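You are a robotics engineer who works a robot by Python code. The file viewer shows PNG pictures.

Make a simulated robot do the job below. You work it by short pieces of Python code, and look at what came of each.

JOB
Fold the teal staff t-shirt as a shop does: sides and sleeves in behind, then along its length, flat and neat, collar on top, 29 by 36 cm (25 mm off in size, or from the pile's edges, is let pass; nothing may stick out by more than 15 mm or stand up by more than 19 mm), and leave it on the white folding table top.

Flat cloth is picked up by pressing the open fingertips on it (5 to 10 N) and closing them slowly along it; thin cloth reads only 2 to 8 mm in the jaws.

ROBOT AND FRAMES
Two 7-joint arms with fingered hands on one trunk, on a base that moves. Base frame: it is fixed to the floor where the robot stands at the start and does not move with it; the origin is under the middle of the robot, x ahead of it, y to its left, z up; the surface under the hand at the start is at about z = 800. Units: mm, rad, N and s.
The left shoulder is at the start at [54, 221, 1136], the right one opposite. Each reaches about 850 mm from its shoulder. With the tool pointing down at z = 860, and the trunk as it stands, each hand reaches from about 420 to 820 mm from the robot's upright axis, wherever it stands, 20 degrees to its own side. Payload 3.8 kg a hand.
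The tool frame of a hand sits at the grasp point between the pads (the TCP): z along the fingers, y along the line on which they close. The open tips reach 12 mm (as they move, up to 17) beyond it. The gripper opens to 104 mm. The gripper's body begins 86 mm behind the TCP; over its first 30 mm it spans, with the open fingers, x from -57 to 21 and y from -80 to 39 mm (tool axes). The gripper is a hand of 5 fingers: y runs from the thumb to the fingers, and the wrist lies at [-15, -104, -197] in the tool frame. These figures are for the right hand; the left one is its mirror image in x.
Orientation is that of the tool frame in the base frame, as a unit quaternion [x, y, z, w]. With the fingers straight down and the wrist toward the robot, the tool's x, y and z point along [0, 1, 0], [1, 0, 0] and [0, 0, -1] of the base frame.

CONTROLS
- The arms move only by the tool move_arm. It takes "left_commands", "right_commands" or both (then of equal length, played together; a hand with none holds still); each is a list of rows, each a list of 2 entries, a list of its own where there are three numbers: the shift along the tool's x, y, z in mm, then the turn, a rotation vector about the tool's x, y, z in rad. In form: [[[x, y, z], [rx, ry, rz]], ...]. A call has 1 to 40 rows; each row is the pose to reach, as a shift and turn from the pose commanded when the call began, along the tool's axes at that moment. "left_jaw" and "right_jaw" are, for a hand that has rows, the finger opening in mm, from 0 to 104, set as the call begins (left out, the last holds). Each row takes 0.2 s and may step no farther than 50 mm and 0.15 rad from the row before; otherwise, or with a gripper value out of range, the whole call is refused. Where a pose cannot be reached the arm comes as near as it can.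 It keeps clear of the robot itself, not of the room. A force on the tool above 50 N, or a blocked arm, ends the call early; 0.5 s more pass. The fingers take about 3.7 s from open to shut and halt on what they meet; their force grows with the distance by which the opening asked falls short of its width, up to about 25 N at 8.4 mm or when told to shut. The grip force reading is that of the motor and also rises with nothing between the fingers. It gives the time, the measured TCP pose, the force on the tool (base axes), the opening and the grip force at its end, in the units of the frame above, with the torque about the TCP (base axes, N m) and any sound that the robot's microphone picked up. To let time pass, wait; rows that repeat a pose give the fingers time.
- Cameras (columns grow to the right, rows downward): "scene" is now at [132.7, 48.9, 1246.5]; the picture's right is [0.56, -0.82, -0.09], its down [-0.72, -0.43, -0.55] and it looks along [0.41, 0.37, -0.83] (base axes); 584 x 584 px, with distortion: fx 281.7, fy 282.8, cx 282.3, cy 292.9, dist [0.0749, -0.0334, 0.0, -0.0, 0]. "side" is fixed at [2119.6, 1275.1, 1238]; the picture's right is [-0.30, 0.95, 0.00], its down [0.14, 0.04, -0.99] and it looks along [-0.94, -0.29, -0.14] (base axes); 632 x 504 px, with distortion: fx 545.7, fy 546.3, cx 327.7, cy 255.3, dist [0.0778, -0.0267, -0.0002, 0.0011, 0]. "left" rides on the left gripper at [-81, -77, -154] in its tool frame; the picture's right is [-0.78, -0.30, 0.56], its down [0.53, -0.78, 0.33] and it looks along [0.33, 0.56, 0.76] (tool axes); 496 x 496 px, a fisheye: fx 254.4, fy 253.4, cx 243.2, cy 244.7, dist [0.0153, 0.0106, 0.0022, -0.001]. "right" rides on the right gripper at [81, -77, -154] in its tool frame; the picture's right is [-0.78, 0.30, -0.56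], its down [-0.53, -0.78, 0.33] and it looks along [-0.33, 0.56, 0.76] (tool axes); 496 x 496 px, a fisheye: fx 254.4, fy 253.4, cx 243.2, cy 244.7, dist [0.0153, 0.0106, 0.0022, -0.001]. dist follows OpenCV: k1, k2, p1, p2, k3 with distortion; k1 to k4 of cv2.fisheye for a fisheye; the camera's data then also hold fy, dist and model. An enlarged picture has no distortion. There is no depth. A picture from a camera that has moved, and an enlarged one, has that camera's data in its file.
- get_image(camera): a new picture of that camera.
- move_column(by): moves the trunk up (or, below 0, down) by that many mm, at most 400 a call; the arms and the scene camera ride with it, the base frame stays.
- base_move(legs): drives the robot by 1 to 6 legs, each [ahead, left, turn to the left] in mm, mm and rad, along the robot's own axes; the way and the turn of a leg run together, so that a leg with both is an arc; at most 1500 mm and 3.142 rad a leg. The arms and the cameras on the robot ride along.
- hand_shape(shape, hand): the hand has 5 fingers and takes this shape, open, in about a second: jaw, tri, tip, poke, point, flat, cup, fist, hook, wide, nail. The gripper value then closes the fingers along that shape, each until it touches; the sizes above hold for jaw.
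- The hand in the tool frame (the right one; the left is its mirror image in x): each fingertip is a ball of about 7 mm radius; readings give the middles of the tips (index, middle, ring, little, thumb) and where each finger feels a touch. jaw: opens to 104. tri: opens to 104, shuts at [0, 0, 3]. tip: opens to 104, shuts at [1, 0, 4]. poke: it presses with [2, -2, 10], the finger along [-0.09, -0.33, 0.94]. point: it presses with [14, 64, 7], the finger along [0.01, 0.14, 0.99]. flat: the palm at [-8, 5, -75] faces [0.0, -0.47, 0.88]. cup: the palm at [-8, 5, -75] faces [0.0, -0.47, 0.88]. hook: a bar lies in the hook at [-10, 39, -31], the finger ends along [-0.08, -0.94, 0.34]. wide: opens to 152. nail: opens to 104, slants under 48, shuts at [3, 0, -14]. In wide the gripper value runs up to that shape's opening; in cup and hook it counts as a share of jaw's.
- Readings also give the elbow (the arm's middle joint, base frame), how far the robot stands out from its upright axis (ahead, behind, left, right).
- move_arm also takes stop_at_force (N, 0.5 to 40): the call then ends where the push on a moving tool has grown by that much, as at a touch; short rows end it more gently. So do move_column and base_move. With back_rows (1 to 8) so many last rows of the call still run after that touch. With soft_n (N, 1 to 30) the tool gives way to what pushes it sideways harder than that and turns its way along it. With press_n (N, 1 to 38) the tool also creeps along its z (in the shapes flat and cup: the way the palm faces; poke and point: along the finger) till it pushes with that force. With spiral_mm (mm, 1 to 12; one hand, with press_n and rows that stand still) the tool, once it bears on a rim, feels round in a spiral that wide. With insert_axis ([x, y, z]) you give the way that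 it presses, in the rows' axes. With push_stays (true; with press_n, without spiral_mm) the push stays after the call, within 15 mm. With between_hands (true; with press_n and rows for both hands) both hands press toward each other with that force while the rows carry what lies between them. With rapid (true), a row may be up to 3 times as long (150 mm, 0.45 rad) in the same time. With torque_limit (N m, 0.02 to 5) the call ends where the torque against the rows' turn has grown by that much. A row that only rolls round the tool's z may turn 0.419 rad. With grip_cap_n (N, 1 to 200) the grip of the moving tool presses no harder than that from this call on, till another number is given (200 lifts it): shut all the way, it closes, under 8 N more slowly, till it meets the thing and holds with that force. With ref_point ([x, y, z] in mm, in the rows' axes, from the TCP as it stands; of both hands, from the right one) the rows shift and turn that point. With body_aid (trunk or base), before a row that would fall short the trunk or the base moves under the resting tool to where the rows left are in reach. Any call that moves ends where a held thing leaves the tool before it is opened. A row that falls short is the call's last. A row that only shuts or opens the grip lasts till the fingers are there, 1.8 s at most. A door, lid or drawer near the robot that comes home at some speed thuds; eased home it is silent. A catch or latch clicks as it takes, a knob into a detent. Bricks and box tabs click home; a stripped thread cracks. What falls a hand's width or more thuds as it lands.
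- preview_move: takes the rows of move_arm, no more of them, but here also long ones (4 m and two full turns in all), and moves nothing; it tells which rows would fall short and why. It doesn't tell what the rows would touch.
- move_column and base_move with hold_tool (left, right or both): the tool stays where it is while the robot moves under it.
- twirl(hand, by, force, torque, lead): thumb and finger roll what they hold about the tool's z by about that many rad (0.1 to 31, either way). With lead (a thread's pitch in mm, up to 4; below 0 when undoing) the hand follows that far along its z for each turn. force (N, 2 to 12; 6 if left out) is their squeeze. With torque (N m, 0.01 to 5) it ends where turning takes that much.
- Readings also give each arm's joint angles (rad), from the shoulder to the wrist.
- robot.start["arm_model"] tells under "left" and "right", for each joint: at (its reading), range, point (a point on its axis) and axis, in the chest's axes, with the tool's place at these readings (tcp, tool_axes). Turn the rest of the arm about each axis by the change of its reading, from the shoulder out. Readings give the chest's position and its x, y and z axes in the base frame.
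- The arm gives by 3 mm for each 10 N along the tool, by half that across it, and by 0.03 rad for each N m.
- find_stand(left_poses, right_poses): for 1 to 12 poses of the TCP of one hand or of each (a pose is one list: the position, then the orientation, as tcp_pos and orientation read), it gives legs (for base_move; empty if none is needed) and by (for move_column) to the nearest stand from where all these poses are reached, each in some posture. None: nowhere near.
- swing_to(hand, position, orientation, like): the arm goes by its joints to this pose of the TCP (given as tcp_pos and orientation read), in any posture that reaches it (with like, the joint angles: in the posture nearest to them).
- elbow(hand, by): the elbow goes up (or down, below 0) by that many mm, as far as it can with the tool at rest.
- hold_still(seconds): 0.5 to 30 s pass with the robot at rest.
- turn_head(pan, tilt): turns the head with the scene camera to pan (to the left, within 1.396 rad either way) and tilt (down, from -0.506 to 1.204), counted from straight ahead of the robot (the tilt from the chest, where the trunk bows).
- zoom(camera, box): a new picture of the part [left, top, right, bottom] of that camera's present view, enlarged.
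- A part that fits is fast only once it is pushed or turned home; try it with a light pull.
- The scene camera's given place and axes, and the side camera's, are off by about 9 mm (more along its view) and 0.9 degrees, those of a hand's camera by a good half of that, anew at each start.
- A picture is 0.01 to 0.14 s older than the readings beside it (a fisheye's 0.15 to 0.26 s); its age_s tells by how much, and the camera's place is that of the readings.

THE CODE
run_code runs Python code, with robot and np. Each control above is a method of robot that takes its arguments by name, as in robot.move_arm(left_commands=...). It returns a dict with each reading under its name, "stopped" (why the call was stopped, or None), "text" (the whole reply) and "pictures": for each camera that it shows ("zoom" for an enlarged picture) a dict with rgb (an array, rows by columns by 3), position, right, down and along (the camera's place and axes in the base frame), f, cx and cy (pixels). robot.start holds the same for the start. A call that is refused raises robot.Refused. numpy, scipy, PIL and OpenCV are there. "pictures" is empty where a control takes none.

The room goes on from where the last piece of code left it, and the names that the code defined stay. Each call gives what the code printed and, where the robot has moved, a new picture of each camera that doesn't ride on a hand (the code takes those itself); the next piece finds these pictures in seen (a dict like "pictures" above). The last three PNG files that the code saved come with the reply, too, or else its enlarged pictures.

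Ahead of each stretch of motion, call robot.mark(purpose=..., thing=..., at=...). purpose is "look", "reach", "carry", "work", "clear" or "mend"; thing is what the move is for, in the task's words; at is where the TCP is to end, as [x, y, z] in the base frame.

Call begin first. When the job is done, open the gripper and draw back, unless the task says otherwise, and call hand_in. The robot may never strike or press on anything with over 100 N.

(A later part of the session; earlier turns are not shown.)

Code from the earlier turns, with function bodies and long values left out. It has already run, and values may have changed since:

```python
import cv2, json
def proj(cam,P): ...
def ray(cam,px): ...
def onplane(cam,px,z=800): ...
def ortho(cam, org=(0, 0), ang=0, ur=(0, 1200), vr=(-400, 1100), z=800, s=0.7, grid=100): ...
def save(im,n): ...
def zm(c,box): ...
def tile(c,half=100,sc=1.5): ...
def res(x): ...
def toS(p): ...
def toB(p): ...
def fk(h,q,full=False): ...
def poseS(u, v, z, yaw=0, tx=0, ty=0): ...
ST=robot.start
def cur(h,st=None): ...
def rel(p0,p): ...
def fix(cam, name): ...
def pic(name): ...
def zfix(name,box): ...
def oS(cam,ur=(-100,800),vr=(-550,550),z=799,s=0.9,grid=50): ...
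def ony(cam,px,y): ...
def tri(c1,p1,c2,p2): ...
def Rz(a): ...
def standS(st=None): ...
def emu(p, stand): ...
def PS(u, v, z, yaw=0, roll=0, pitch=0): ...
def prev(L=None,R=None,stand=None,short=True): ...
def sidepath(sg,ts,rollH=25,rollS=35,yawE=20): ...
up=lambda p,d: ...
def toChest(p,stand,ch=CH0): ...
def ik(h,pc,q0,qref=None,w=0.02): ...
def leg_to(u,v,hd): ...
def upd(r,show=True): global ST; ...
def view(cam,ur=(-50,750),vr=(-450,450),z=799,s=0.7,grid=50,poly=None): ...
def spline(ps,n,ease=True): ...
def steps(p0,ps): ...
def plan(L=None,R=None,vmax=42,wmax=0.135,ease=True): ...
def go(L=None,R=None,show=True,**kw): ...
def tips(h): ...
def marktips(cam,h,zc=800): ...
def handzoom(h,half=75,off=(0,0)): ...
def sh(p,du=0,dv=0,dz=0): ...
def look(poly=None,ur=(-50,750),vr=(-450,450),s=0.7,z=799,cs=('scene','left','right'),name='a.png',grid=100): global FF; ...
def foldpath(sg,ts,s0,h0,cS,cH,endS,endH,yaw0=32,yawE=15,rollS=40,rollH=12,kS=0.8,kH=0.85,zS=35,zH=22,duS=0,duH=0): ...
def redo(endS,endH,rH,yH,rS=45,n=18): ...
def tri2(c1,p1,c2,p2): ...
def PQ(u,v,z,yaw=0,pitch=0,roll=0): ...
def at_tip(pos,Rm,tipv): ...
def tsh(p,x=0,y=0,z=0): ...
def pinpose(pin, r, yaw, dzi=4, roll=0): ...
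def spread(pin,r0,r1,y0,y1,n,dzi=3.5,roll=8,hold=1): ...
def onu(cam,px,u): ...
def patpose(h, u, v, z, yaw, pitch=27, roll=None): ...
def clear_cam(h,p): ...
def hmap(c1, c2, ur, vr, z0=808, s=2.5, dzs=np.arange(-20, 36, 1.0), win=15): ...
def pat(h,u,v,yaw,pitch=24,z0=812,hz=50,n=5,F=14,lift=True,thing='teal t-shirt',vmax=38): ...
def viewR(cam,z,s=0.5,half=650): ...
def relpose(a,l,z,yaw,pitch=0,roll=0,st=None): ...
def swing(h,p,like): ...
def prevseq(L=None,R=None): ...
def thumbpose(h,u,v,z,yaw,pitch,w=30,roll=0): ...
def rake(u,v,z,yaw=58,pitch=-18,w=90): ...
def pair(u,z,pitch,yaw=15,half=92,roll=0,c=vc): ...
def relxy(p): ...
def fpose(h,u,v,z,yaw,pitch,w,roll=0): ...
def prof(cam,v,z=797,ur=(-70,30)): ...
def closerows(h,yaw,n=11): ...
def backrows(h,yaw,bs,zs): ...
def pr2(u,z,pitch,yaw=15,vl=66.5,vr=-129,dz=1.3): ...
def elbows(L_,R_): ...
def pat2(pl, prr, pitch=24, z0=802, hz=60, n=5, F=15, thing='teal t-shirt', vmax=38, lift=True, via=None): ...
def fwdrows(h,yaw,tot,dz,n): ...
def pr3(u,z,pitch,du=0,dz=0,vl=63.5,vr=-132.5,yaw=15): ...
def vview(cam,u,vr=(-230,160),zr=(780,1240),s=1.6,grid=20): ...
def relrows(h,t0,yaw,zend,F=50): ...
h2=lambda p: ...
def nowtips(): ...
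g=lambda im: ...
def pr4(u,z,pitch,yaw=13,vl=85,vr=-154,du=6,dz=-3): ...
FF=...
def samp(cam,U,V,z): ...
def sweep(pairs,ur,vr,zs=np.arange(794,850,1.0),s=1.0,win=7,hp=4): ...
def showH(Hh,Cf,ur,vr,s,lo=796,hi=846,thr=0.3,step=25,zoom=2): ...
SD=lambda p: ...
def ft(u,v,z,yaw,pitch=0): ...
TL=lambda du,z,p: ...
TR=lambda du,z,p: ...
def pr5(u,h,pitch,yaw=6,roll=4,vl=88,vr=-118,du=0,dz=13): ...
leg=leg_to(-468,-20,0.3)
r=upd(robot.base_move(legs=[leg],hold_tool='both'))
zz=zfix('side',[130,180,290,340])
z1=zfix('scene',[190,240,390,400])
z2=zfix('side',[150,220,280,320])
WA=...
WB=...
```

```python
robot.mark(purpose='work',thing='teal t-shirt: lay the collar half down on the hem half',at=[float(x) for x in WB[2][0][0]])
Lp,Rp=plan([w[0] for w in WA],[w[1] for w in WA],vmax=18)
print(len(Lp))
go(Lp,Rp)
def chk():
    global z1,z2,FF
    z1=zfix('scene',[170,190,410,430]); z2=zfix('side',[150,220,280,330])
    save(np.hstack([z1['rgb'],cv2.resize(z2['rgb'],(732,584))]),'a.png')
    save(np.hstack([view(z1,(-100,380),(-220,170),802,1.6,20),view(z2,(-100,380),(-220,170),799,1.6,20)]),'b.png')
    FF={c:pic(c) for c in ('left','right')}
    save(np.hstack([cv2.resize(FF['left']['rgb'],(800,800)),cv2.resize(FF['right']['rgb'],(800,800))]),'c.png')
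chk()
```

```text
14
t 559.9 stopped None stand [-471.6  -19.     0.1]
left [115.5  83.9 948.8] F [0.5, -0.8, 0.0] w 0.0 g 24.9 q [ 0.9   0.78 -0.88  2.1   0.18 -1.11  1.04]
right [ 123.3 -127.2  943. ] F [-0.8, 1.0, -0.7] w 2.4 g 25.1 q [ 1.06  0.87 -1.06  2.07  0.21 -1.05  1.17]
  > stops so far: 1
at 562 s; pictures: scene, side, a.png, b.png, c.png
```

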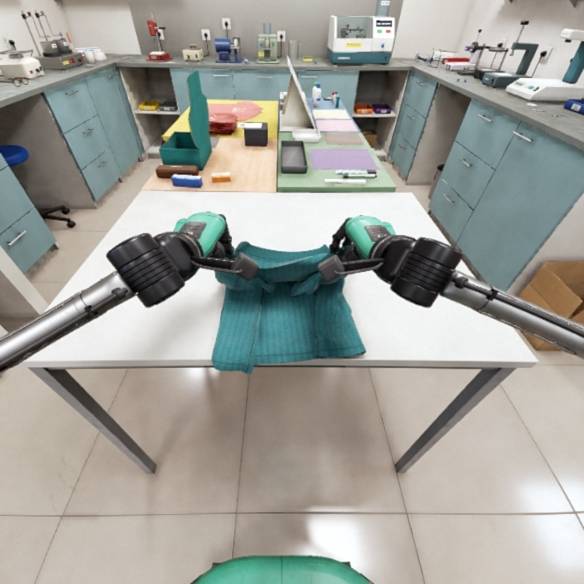

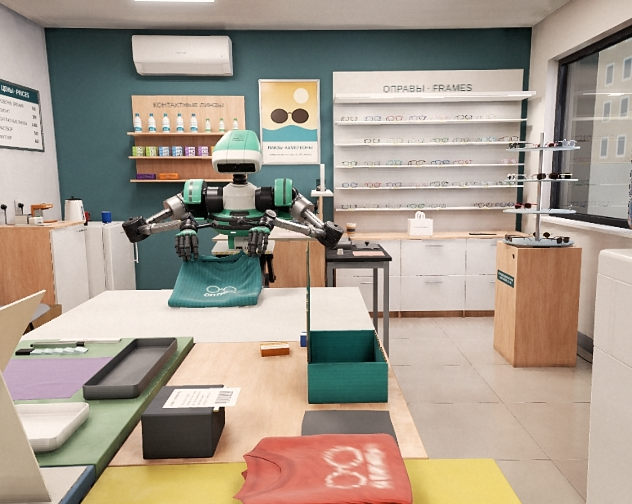

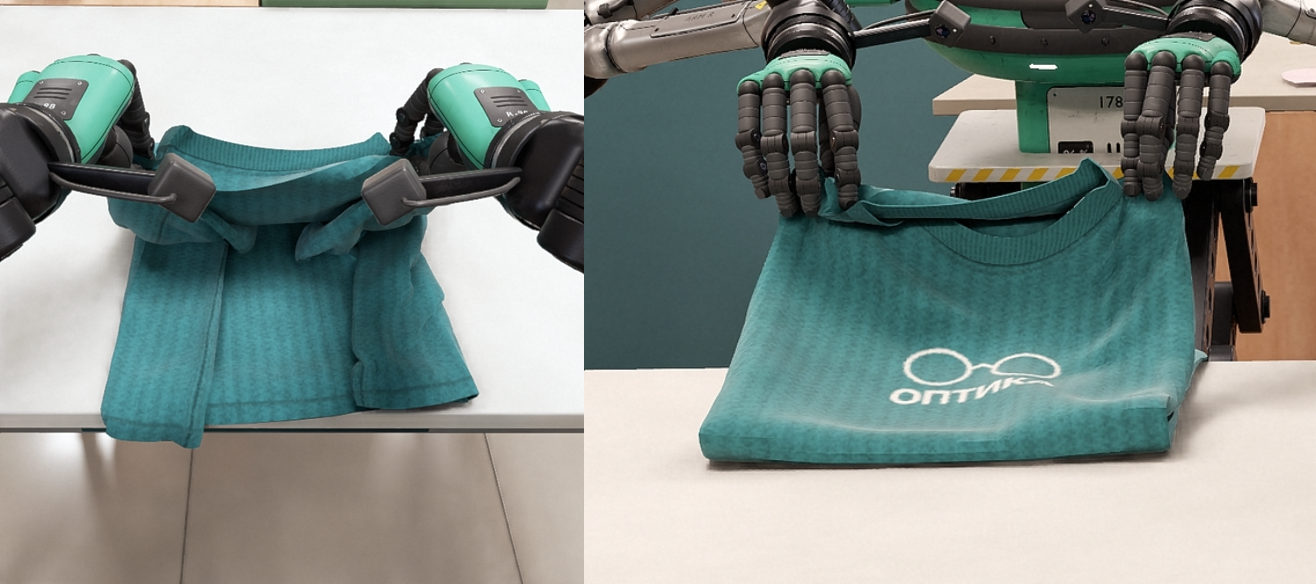

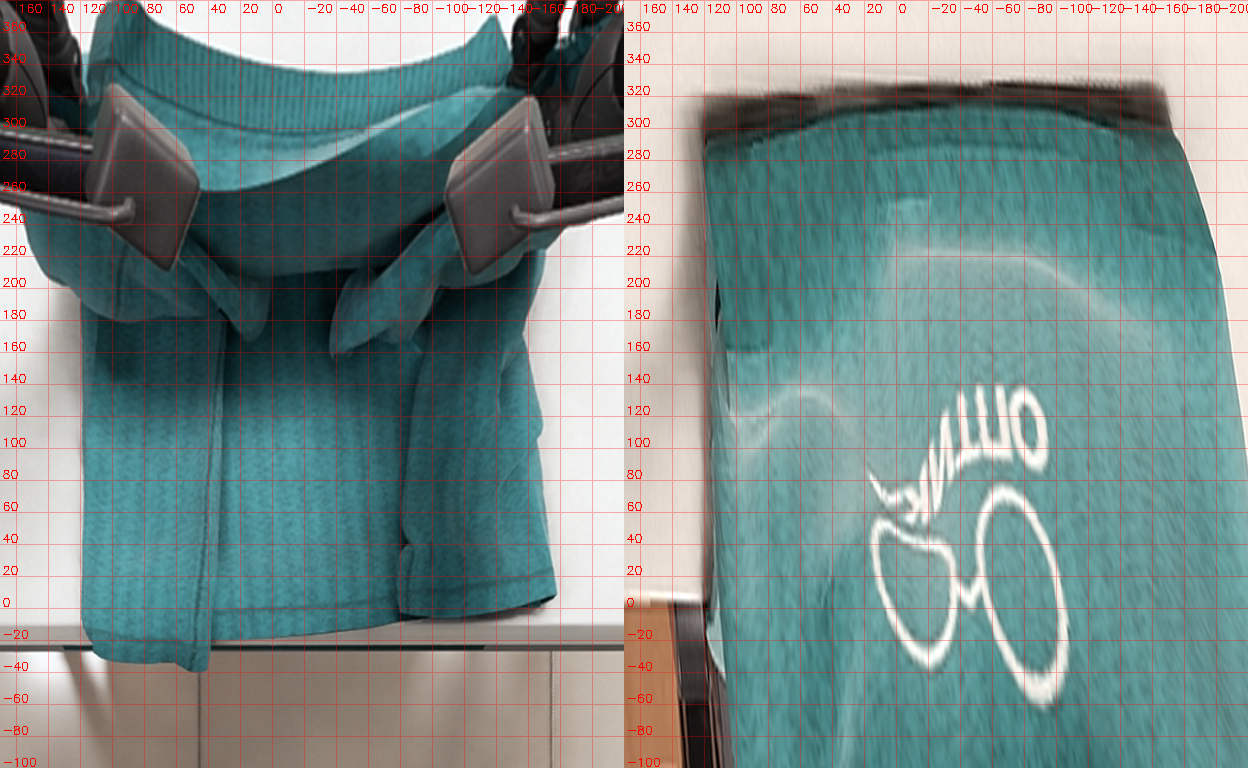

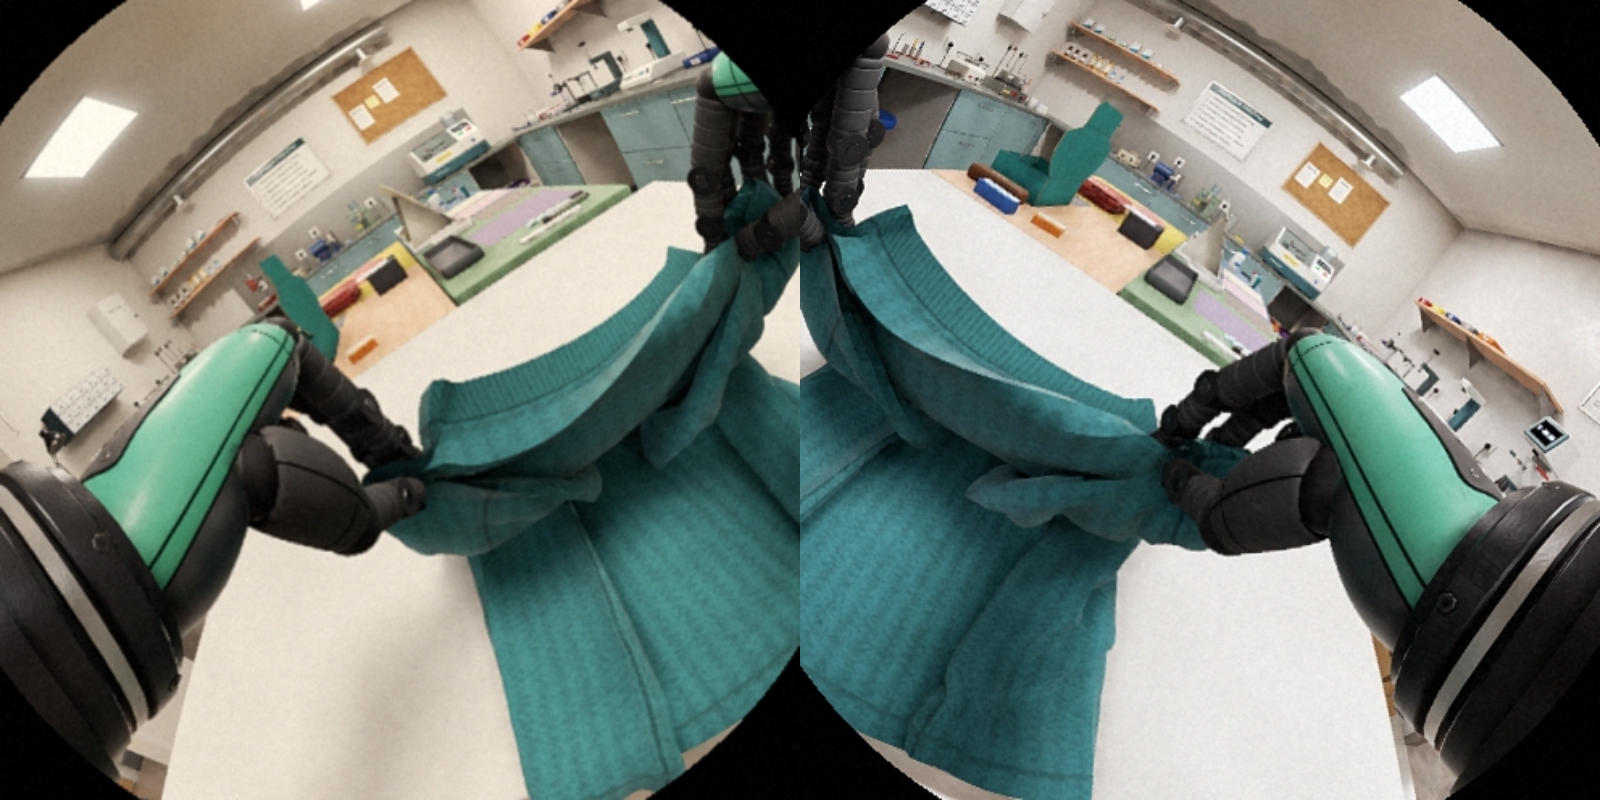

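```python
WA2=[pr5(90,140,34,du=9,dz=5,vl=84,vr=-128),pr5(66,126,38,du=10,dz=4,vl=83,vr=-129)]
Lp,Rp=plan([w[0] for w in WA2],[w[1] for w in WA2],vmax=11)
print(len(Lp))
z2old=z2; z1old=z1
go(Lp,Rp)
chk()
```

```text
7
t 563.9 stopped None stand [-471.6  -18.9    0.1]
left [ 60.9  82.6 928.5] F [0.0, -1.0, -0.1] w 0.0 g 24.8 q [ 0.68  0.89 -0.92  2.3  -0.18 -1.07  1.24]
right [  71.6 -128.5  923.7] F [-0.6, 1.3, -0.6] w 2.4 g 24.6 q [ 0.87  0.99 -1.1   2.26 -0.16 -1.02  1.39]
  > stops so far: 1
at 566 s; pictures: scene, side, a.png, b.png, c.png
```

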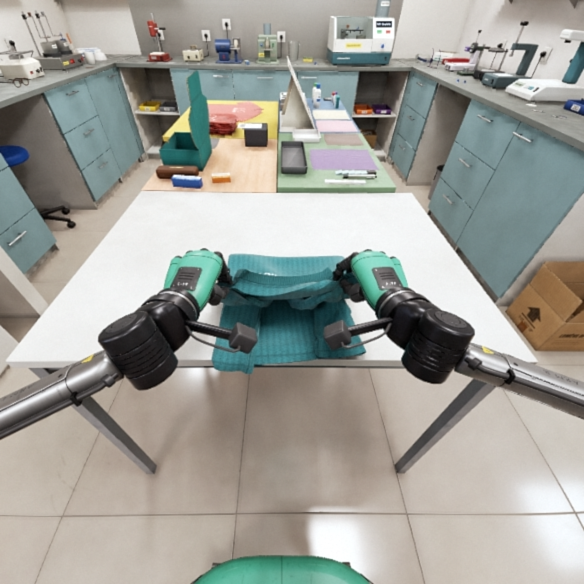

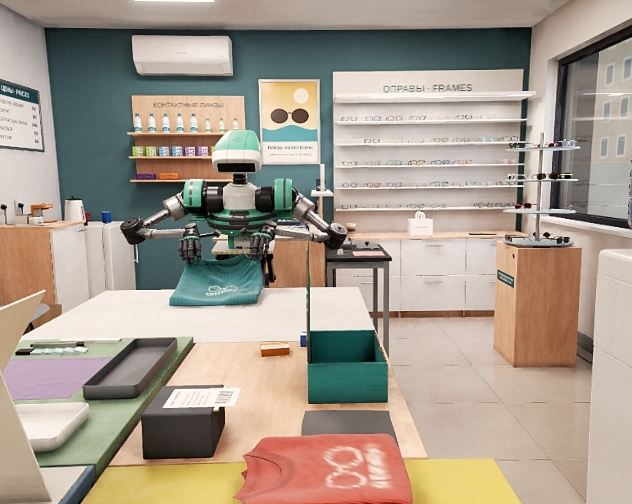

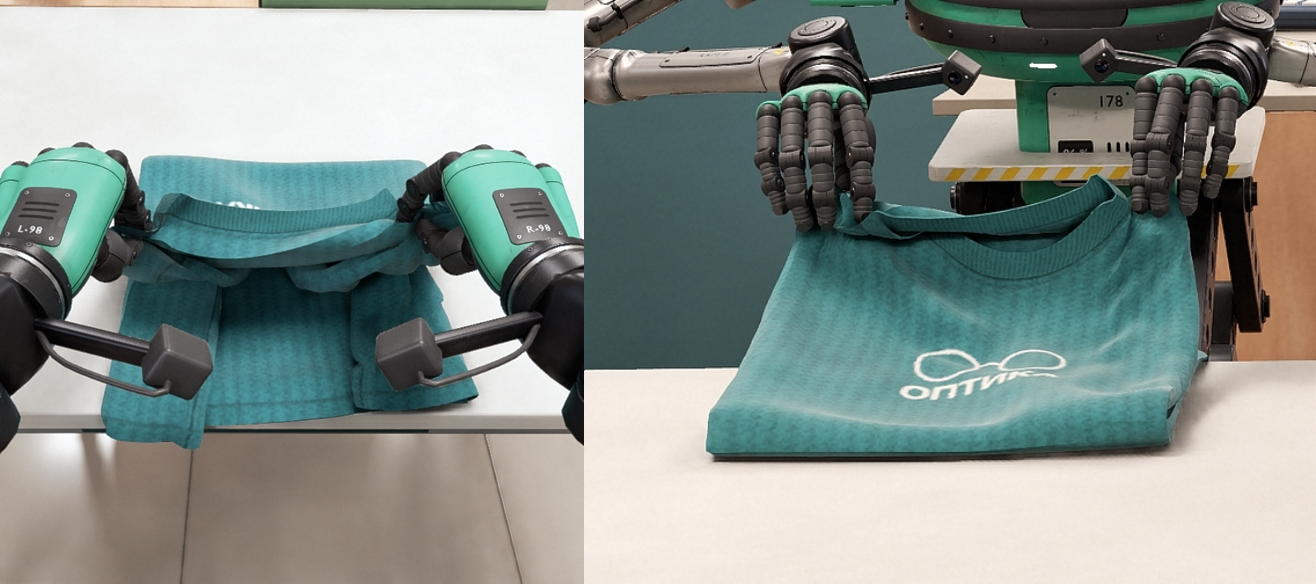

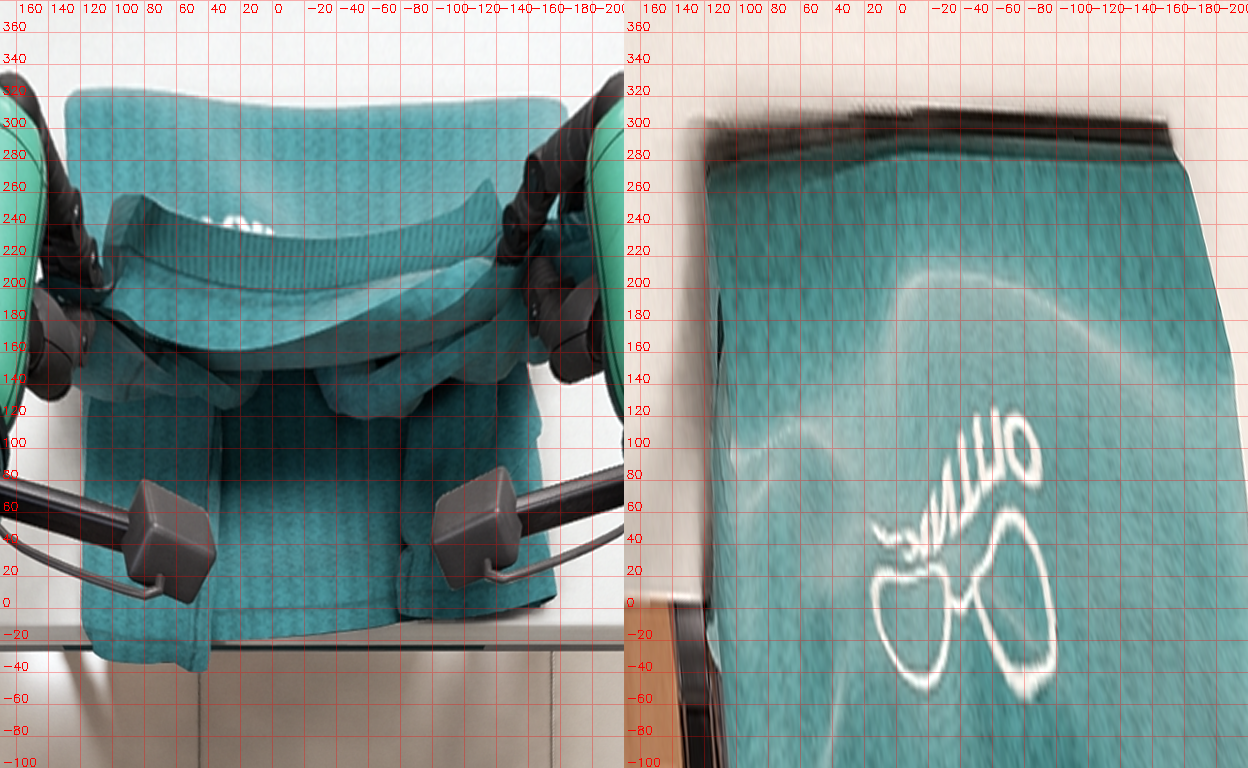

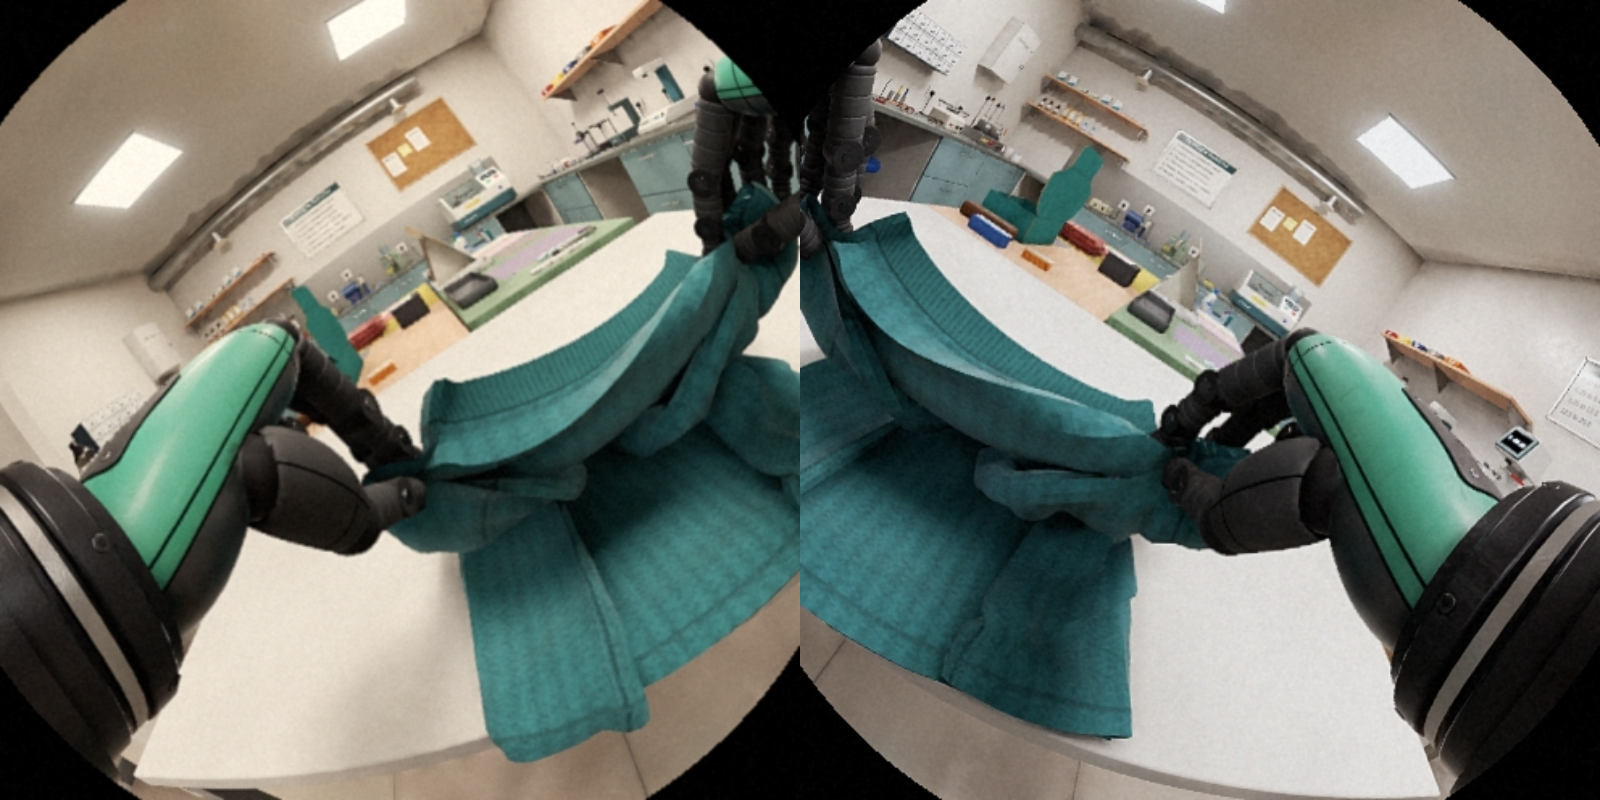

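```python
WB=[pr5(38,86,45,du=11,dz=0,vl=83,vr=-130),pr5(20,50,52,du=12,dz=-3,vl=83,vr=-131),pr5(13,32,55,du=12,dz=-5,vl=83,vr=-131)]
Lp,Rp=plan([w[0] for w in WB],[w[1] for w in WB],vmax=16)
print(len(Lp),prev(Lp,Rp))
go(Lp,Rp)
chk()
```

```text
10 every row is in reach
t 568.8 stopped None stand [-471.6  -19.     0.1]
left [  6.2  82.8 829.8] F [-0.6, -1.4, 0.2] w 0.0 g 24.8 q [ 0.3   0.87 -1.04  2.13 -1.18 -0.95  1.83]
right [  19.  -131.   834.6] F [-0.8, 1.4, -0.3] w 2.1 g 25.1 q [ 0.52  0.96 -1.23  2.12 -1.12 -1.02  1.92]
  > stops so far: 1
at 572 s; pictures: scene, side, a.png, b.png, c.png
```

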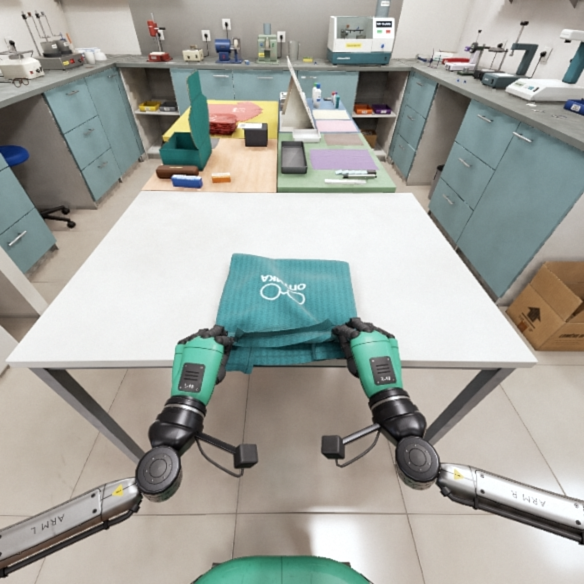

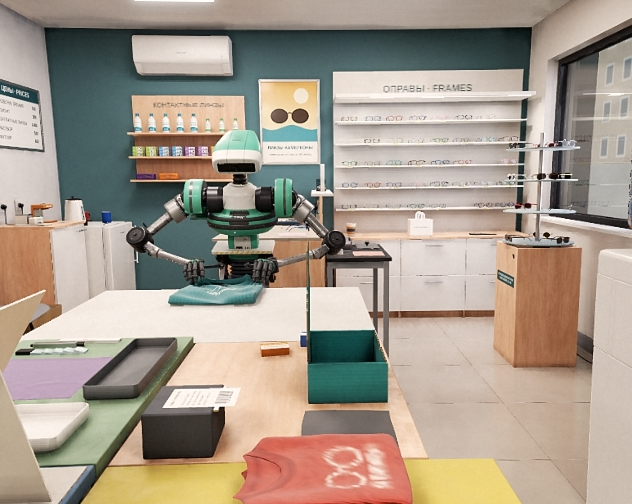

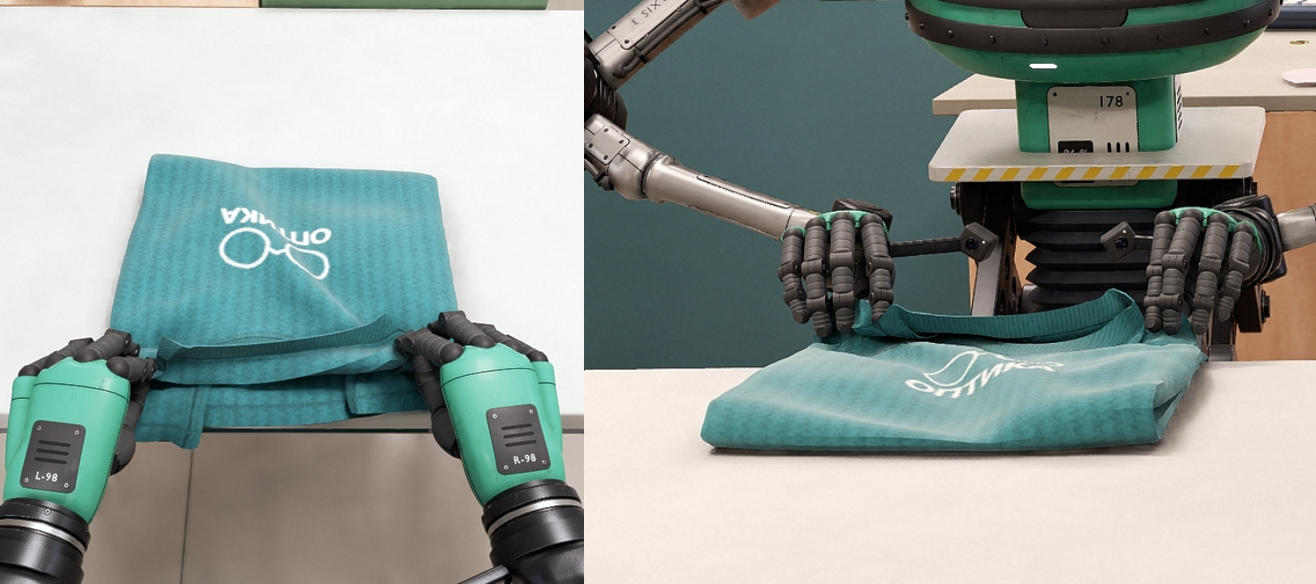

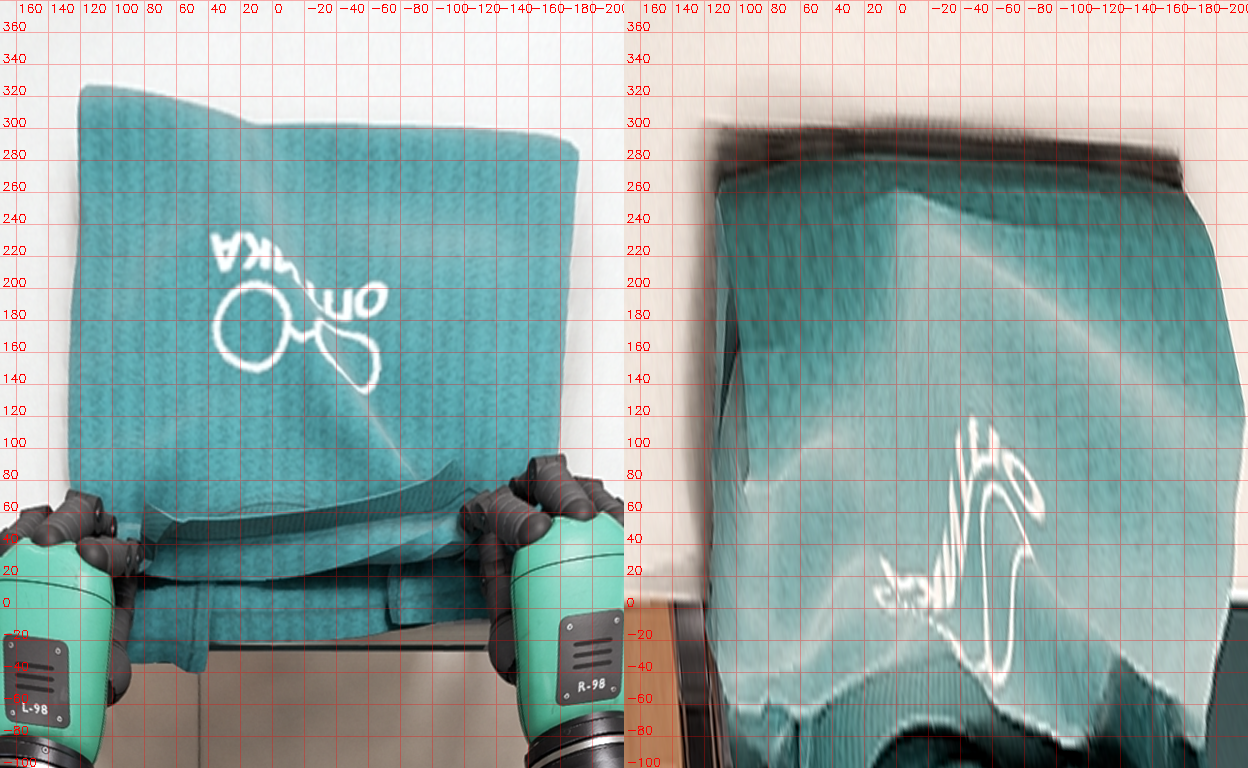

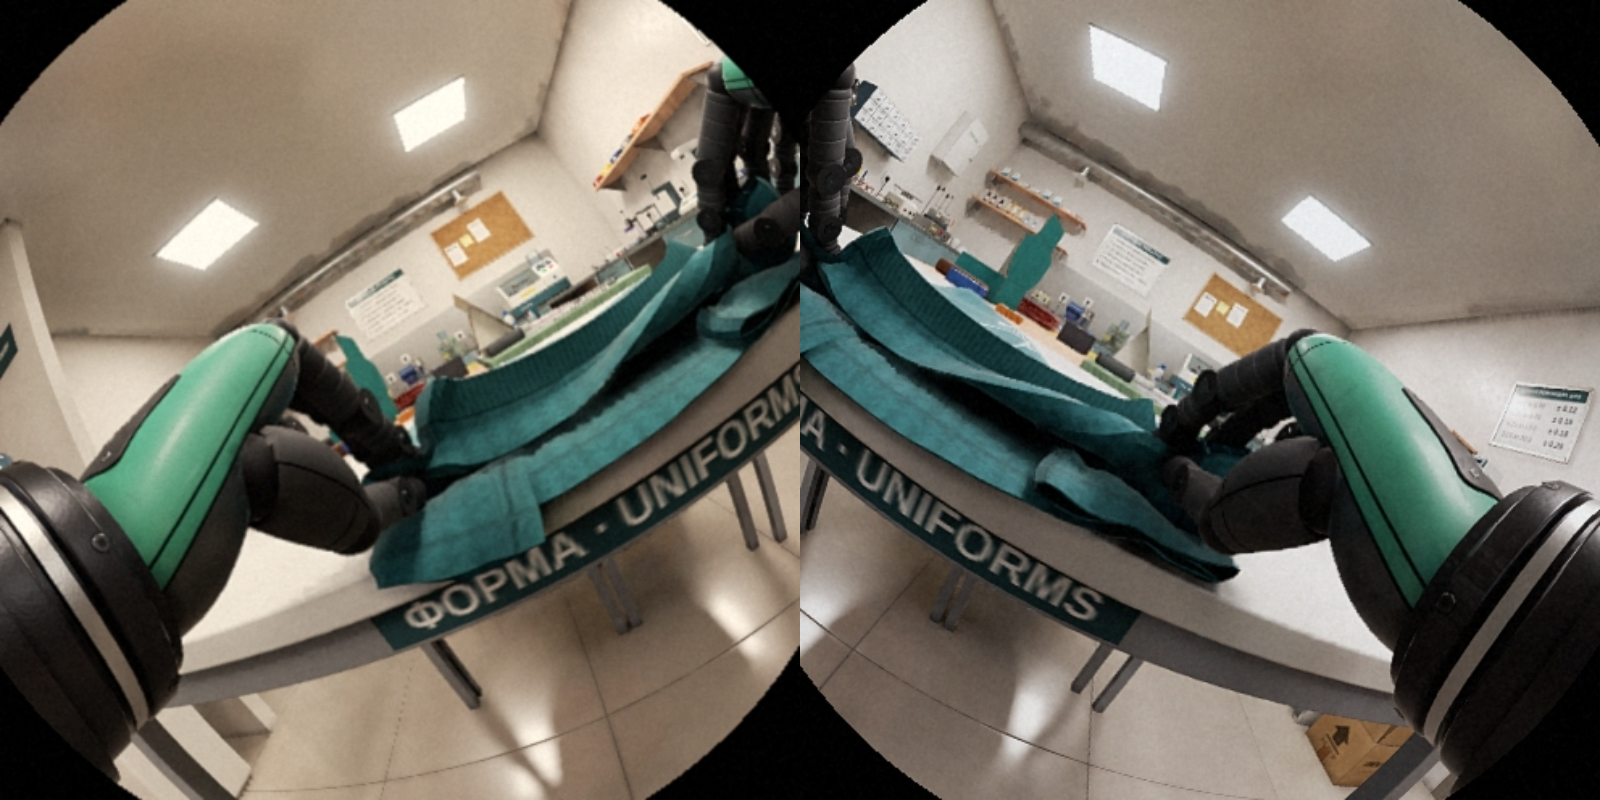

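```python
Lp=spline([cur('left'),PQ(-6,86,831,-6,55,4)],4); Rp=spline([cur('right'),PQ(23,-128,835,6,55,-4)],4)
go(Lp,Rp)
chk()
```

```text
t 575.9 stopped None stand [-471.6  -19.     0.1]
left [ -5.   86.6 831.1] F [-0.1, -1.6, -0.2] w 0.0 g 24.2 q [ 0.27  0.9  -1.04  2.16 -1.22 -0.96  1.84]
right [  22.8 -128.6  835.8] F [-1.0, 1.5, -0.3] w 2.1 g 24.9 q [ 0.52  0.95 -1.23  2.12 -1.11 -1.02  1.91]
  > stops so far: 1
at 579 s; pictures: scene, side, a.png, b.png, c.png
```

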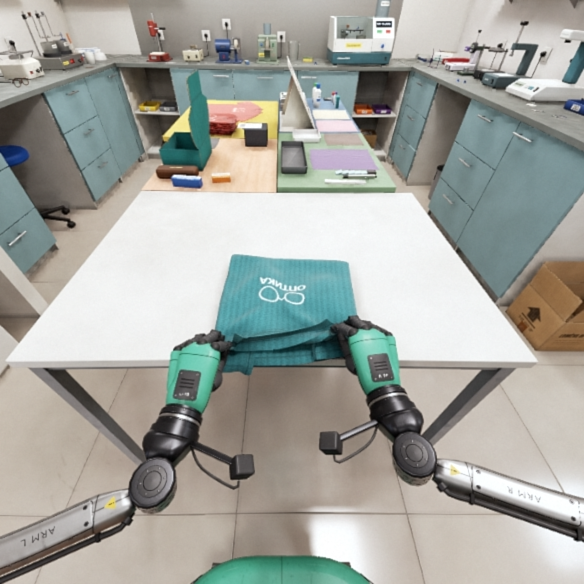

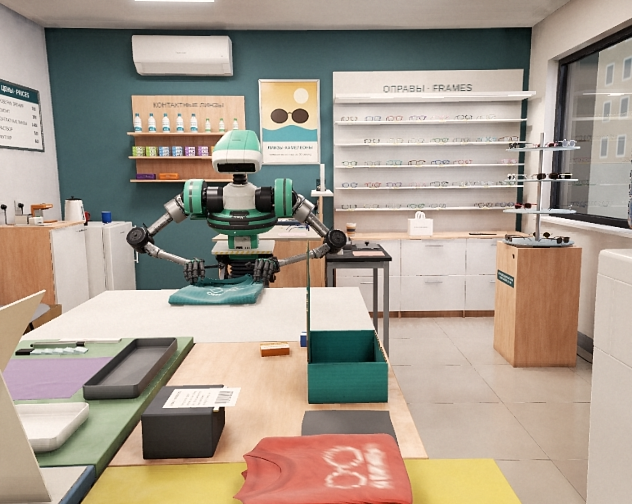

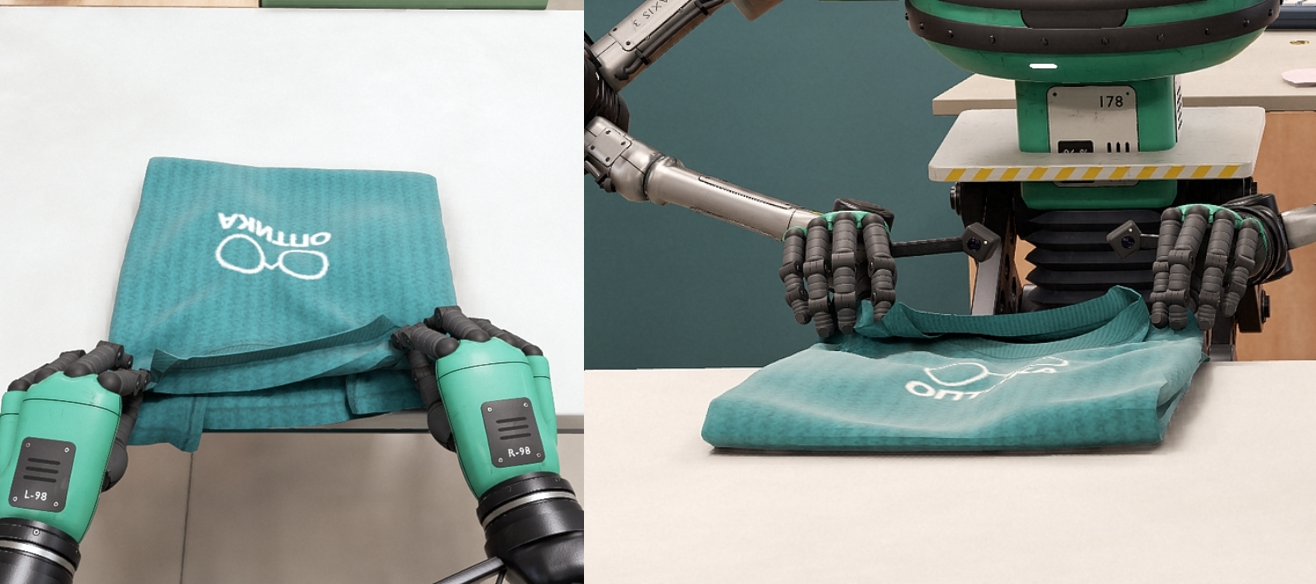

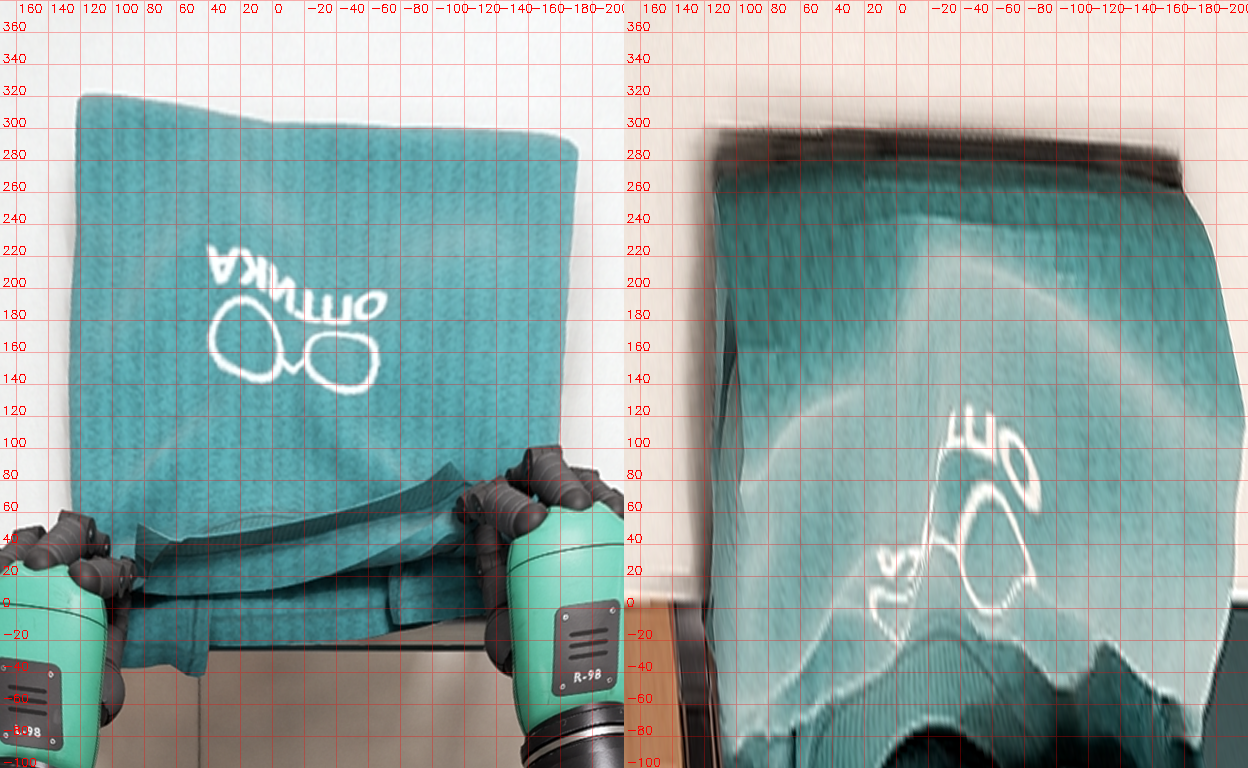

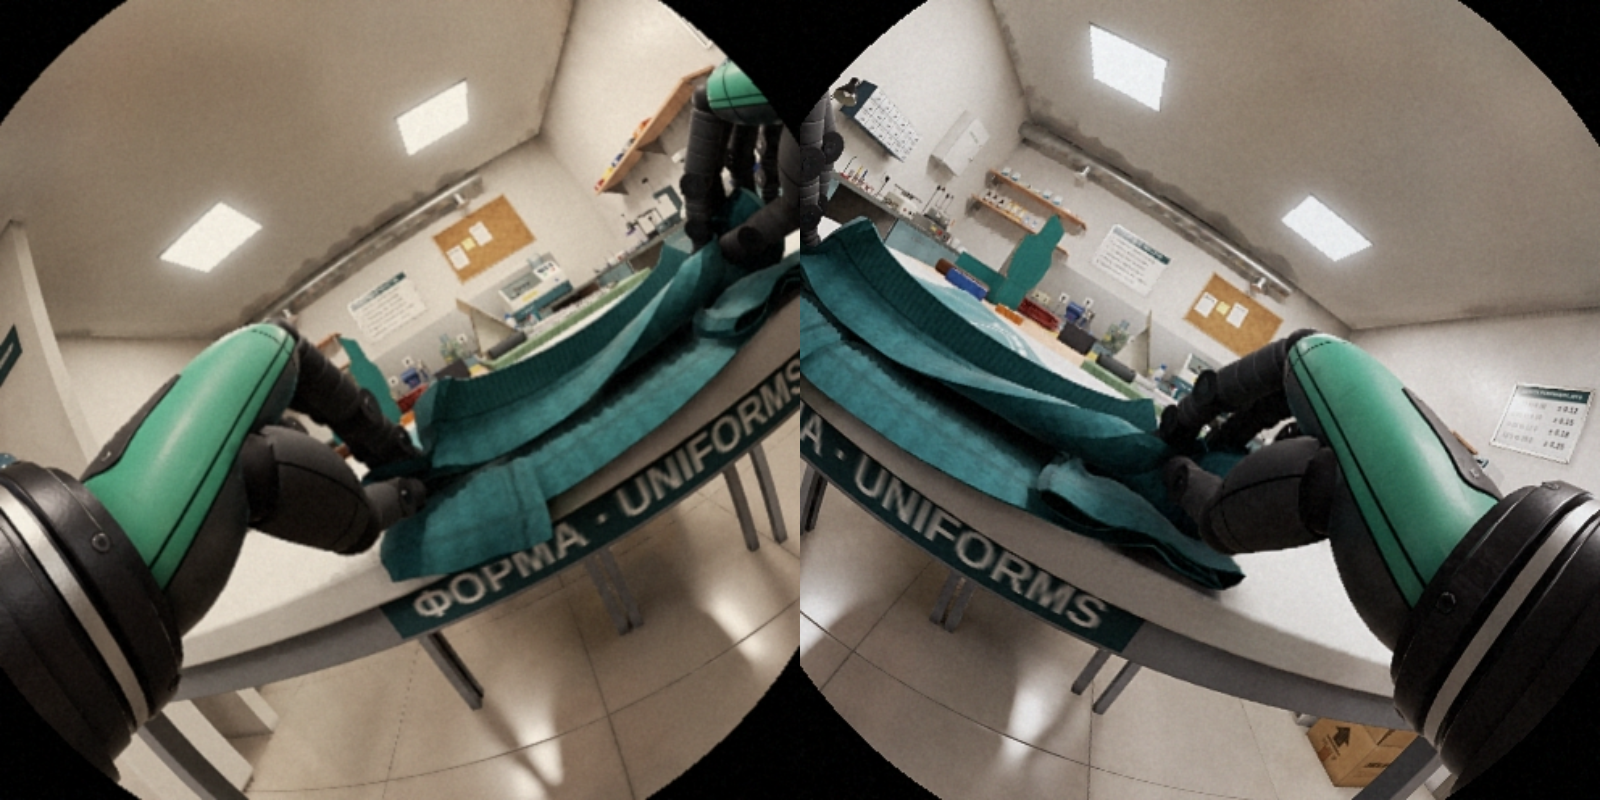

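```python
robot.mark(purpose='clear',thing='teal t-shirt shoulders',at=[float(x) for x in toB([-70,-20,850])])
def along(p,dy=0,dz=0,dx=0): return (p[0]+p[1]@np.array([dx,dy,dz]),p[1])
pl,pr_=cur('left'),cur('right')
Lp=[along(pl,dy) for dy in (2,4,6,8,10,12,12)]; Rp=[along(pr_,dy) for dy in (2,4,6,8,10,12,12)]
go(Lp,Rp,left_jaw=34,right_jaw=34)
print(nowtips())
chk()
```

```text
t 580.8 stopped None stand [-471.6  -19.     0.1]
left [  2.1  86.6 840.8] F [-0.7, -1.0, -0.3] w 36.0 g 0.1 q [ 0.28  0.9  -1.02  2.17 -1.18 -0.96  1.81]
right [  29.8 -127.6  845. ] F [-1.1, 1.0, -0.4] w 35.3 g 0.0 q [ 0.54  0.95 -1.21  2.13 -1.07 -1.    1.88]
  > stops so far: 1
{'left': array([[ 17.54,  77.73, 858.  ],
       [ 20.19,  94.79, 858.  ],
       [ 20.95, 112.49, 859.  ],
       [ 13.79, 128.67, 867.  ],
       [ -9.91,  87.1 , 818.  ]]), 'right': array([[  45.24, -119.79,  863.  ],
       [  47.97, -136.57,  862.  ],
       [  48.48, -153.65,  864.  ],
       [  41.72, -170.37,  871.  ],
       [  17.98, -128.46,  823.  ]])}
at 581 s; pictures: scene, side, a.png, b.png, c.png
```

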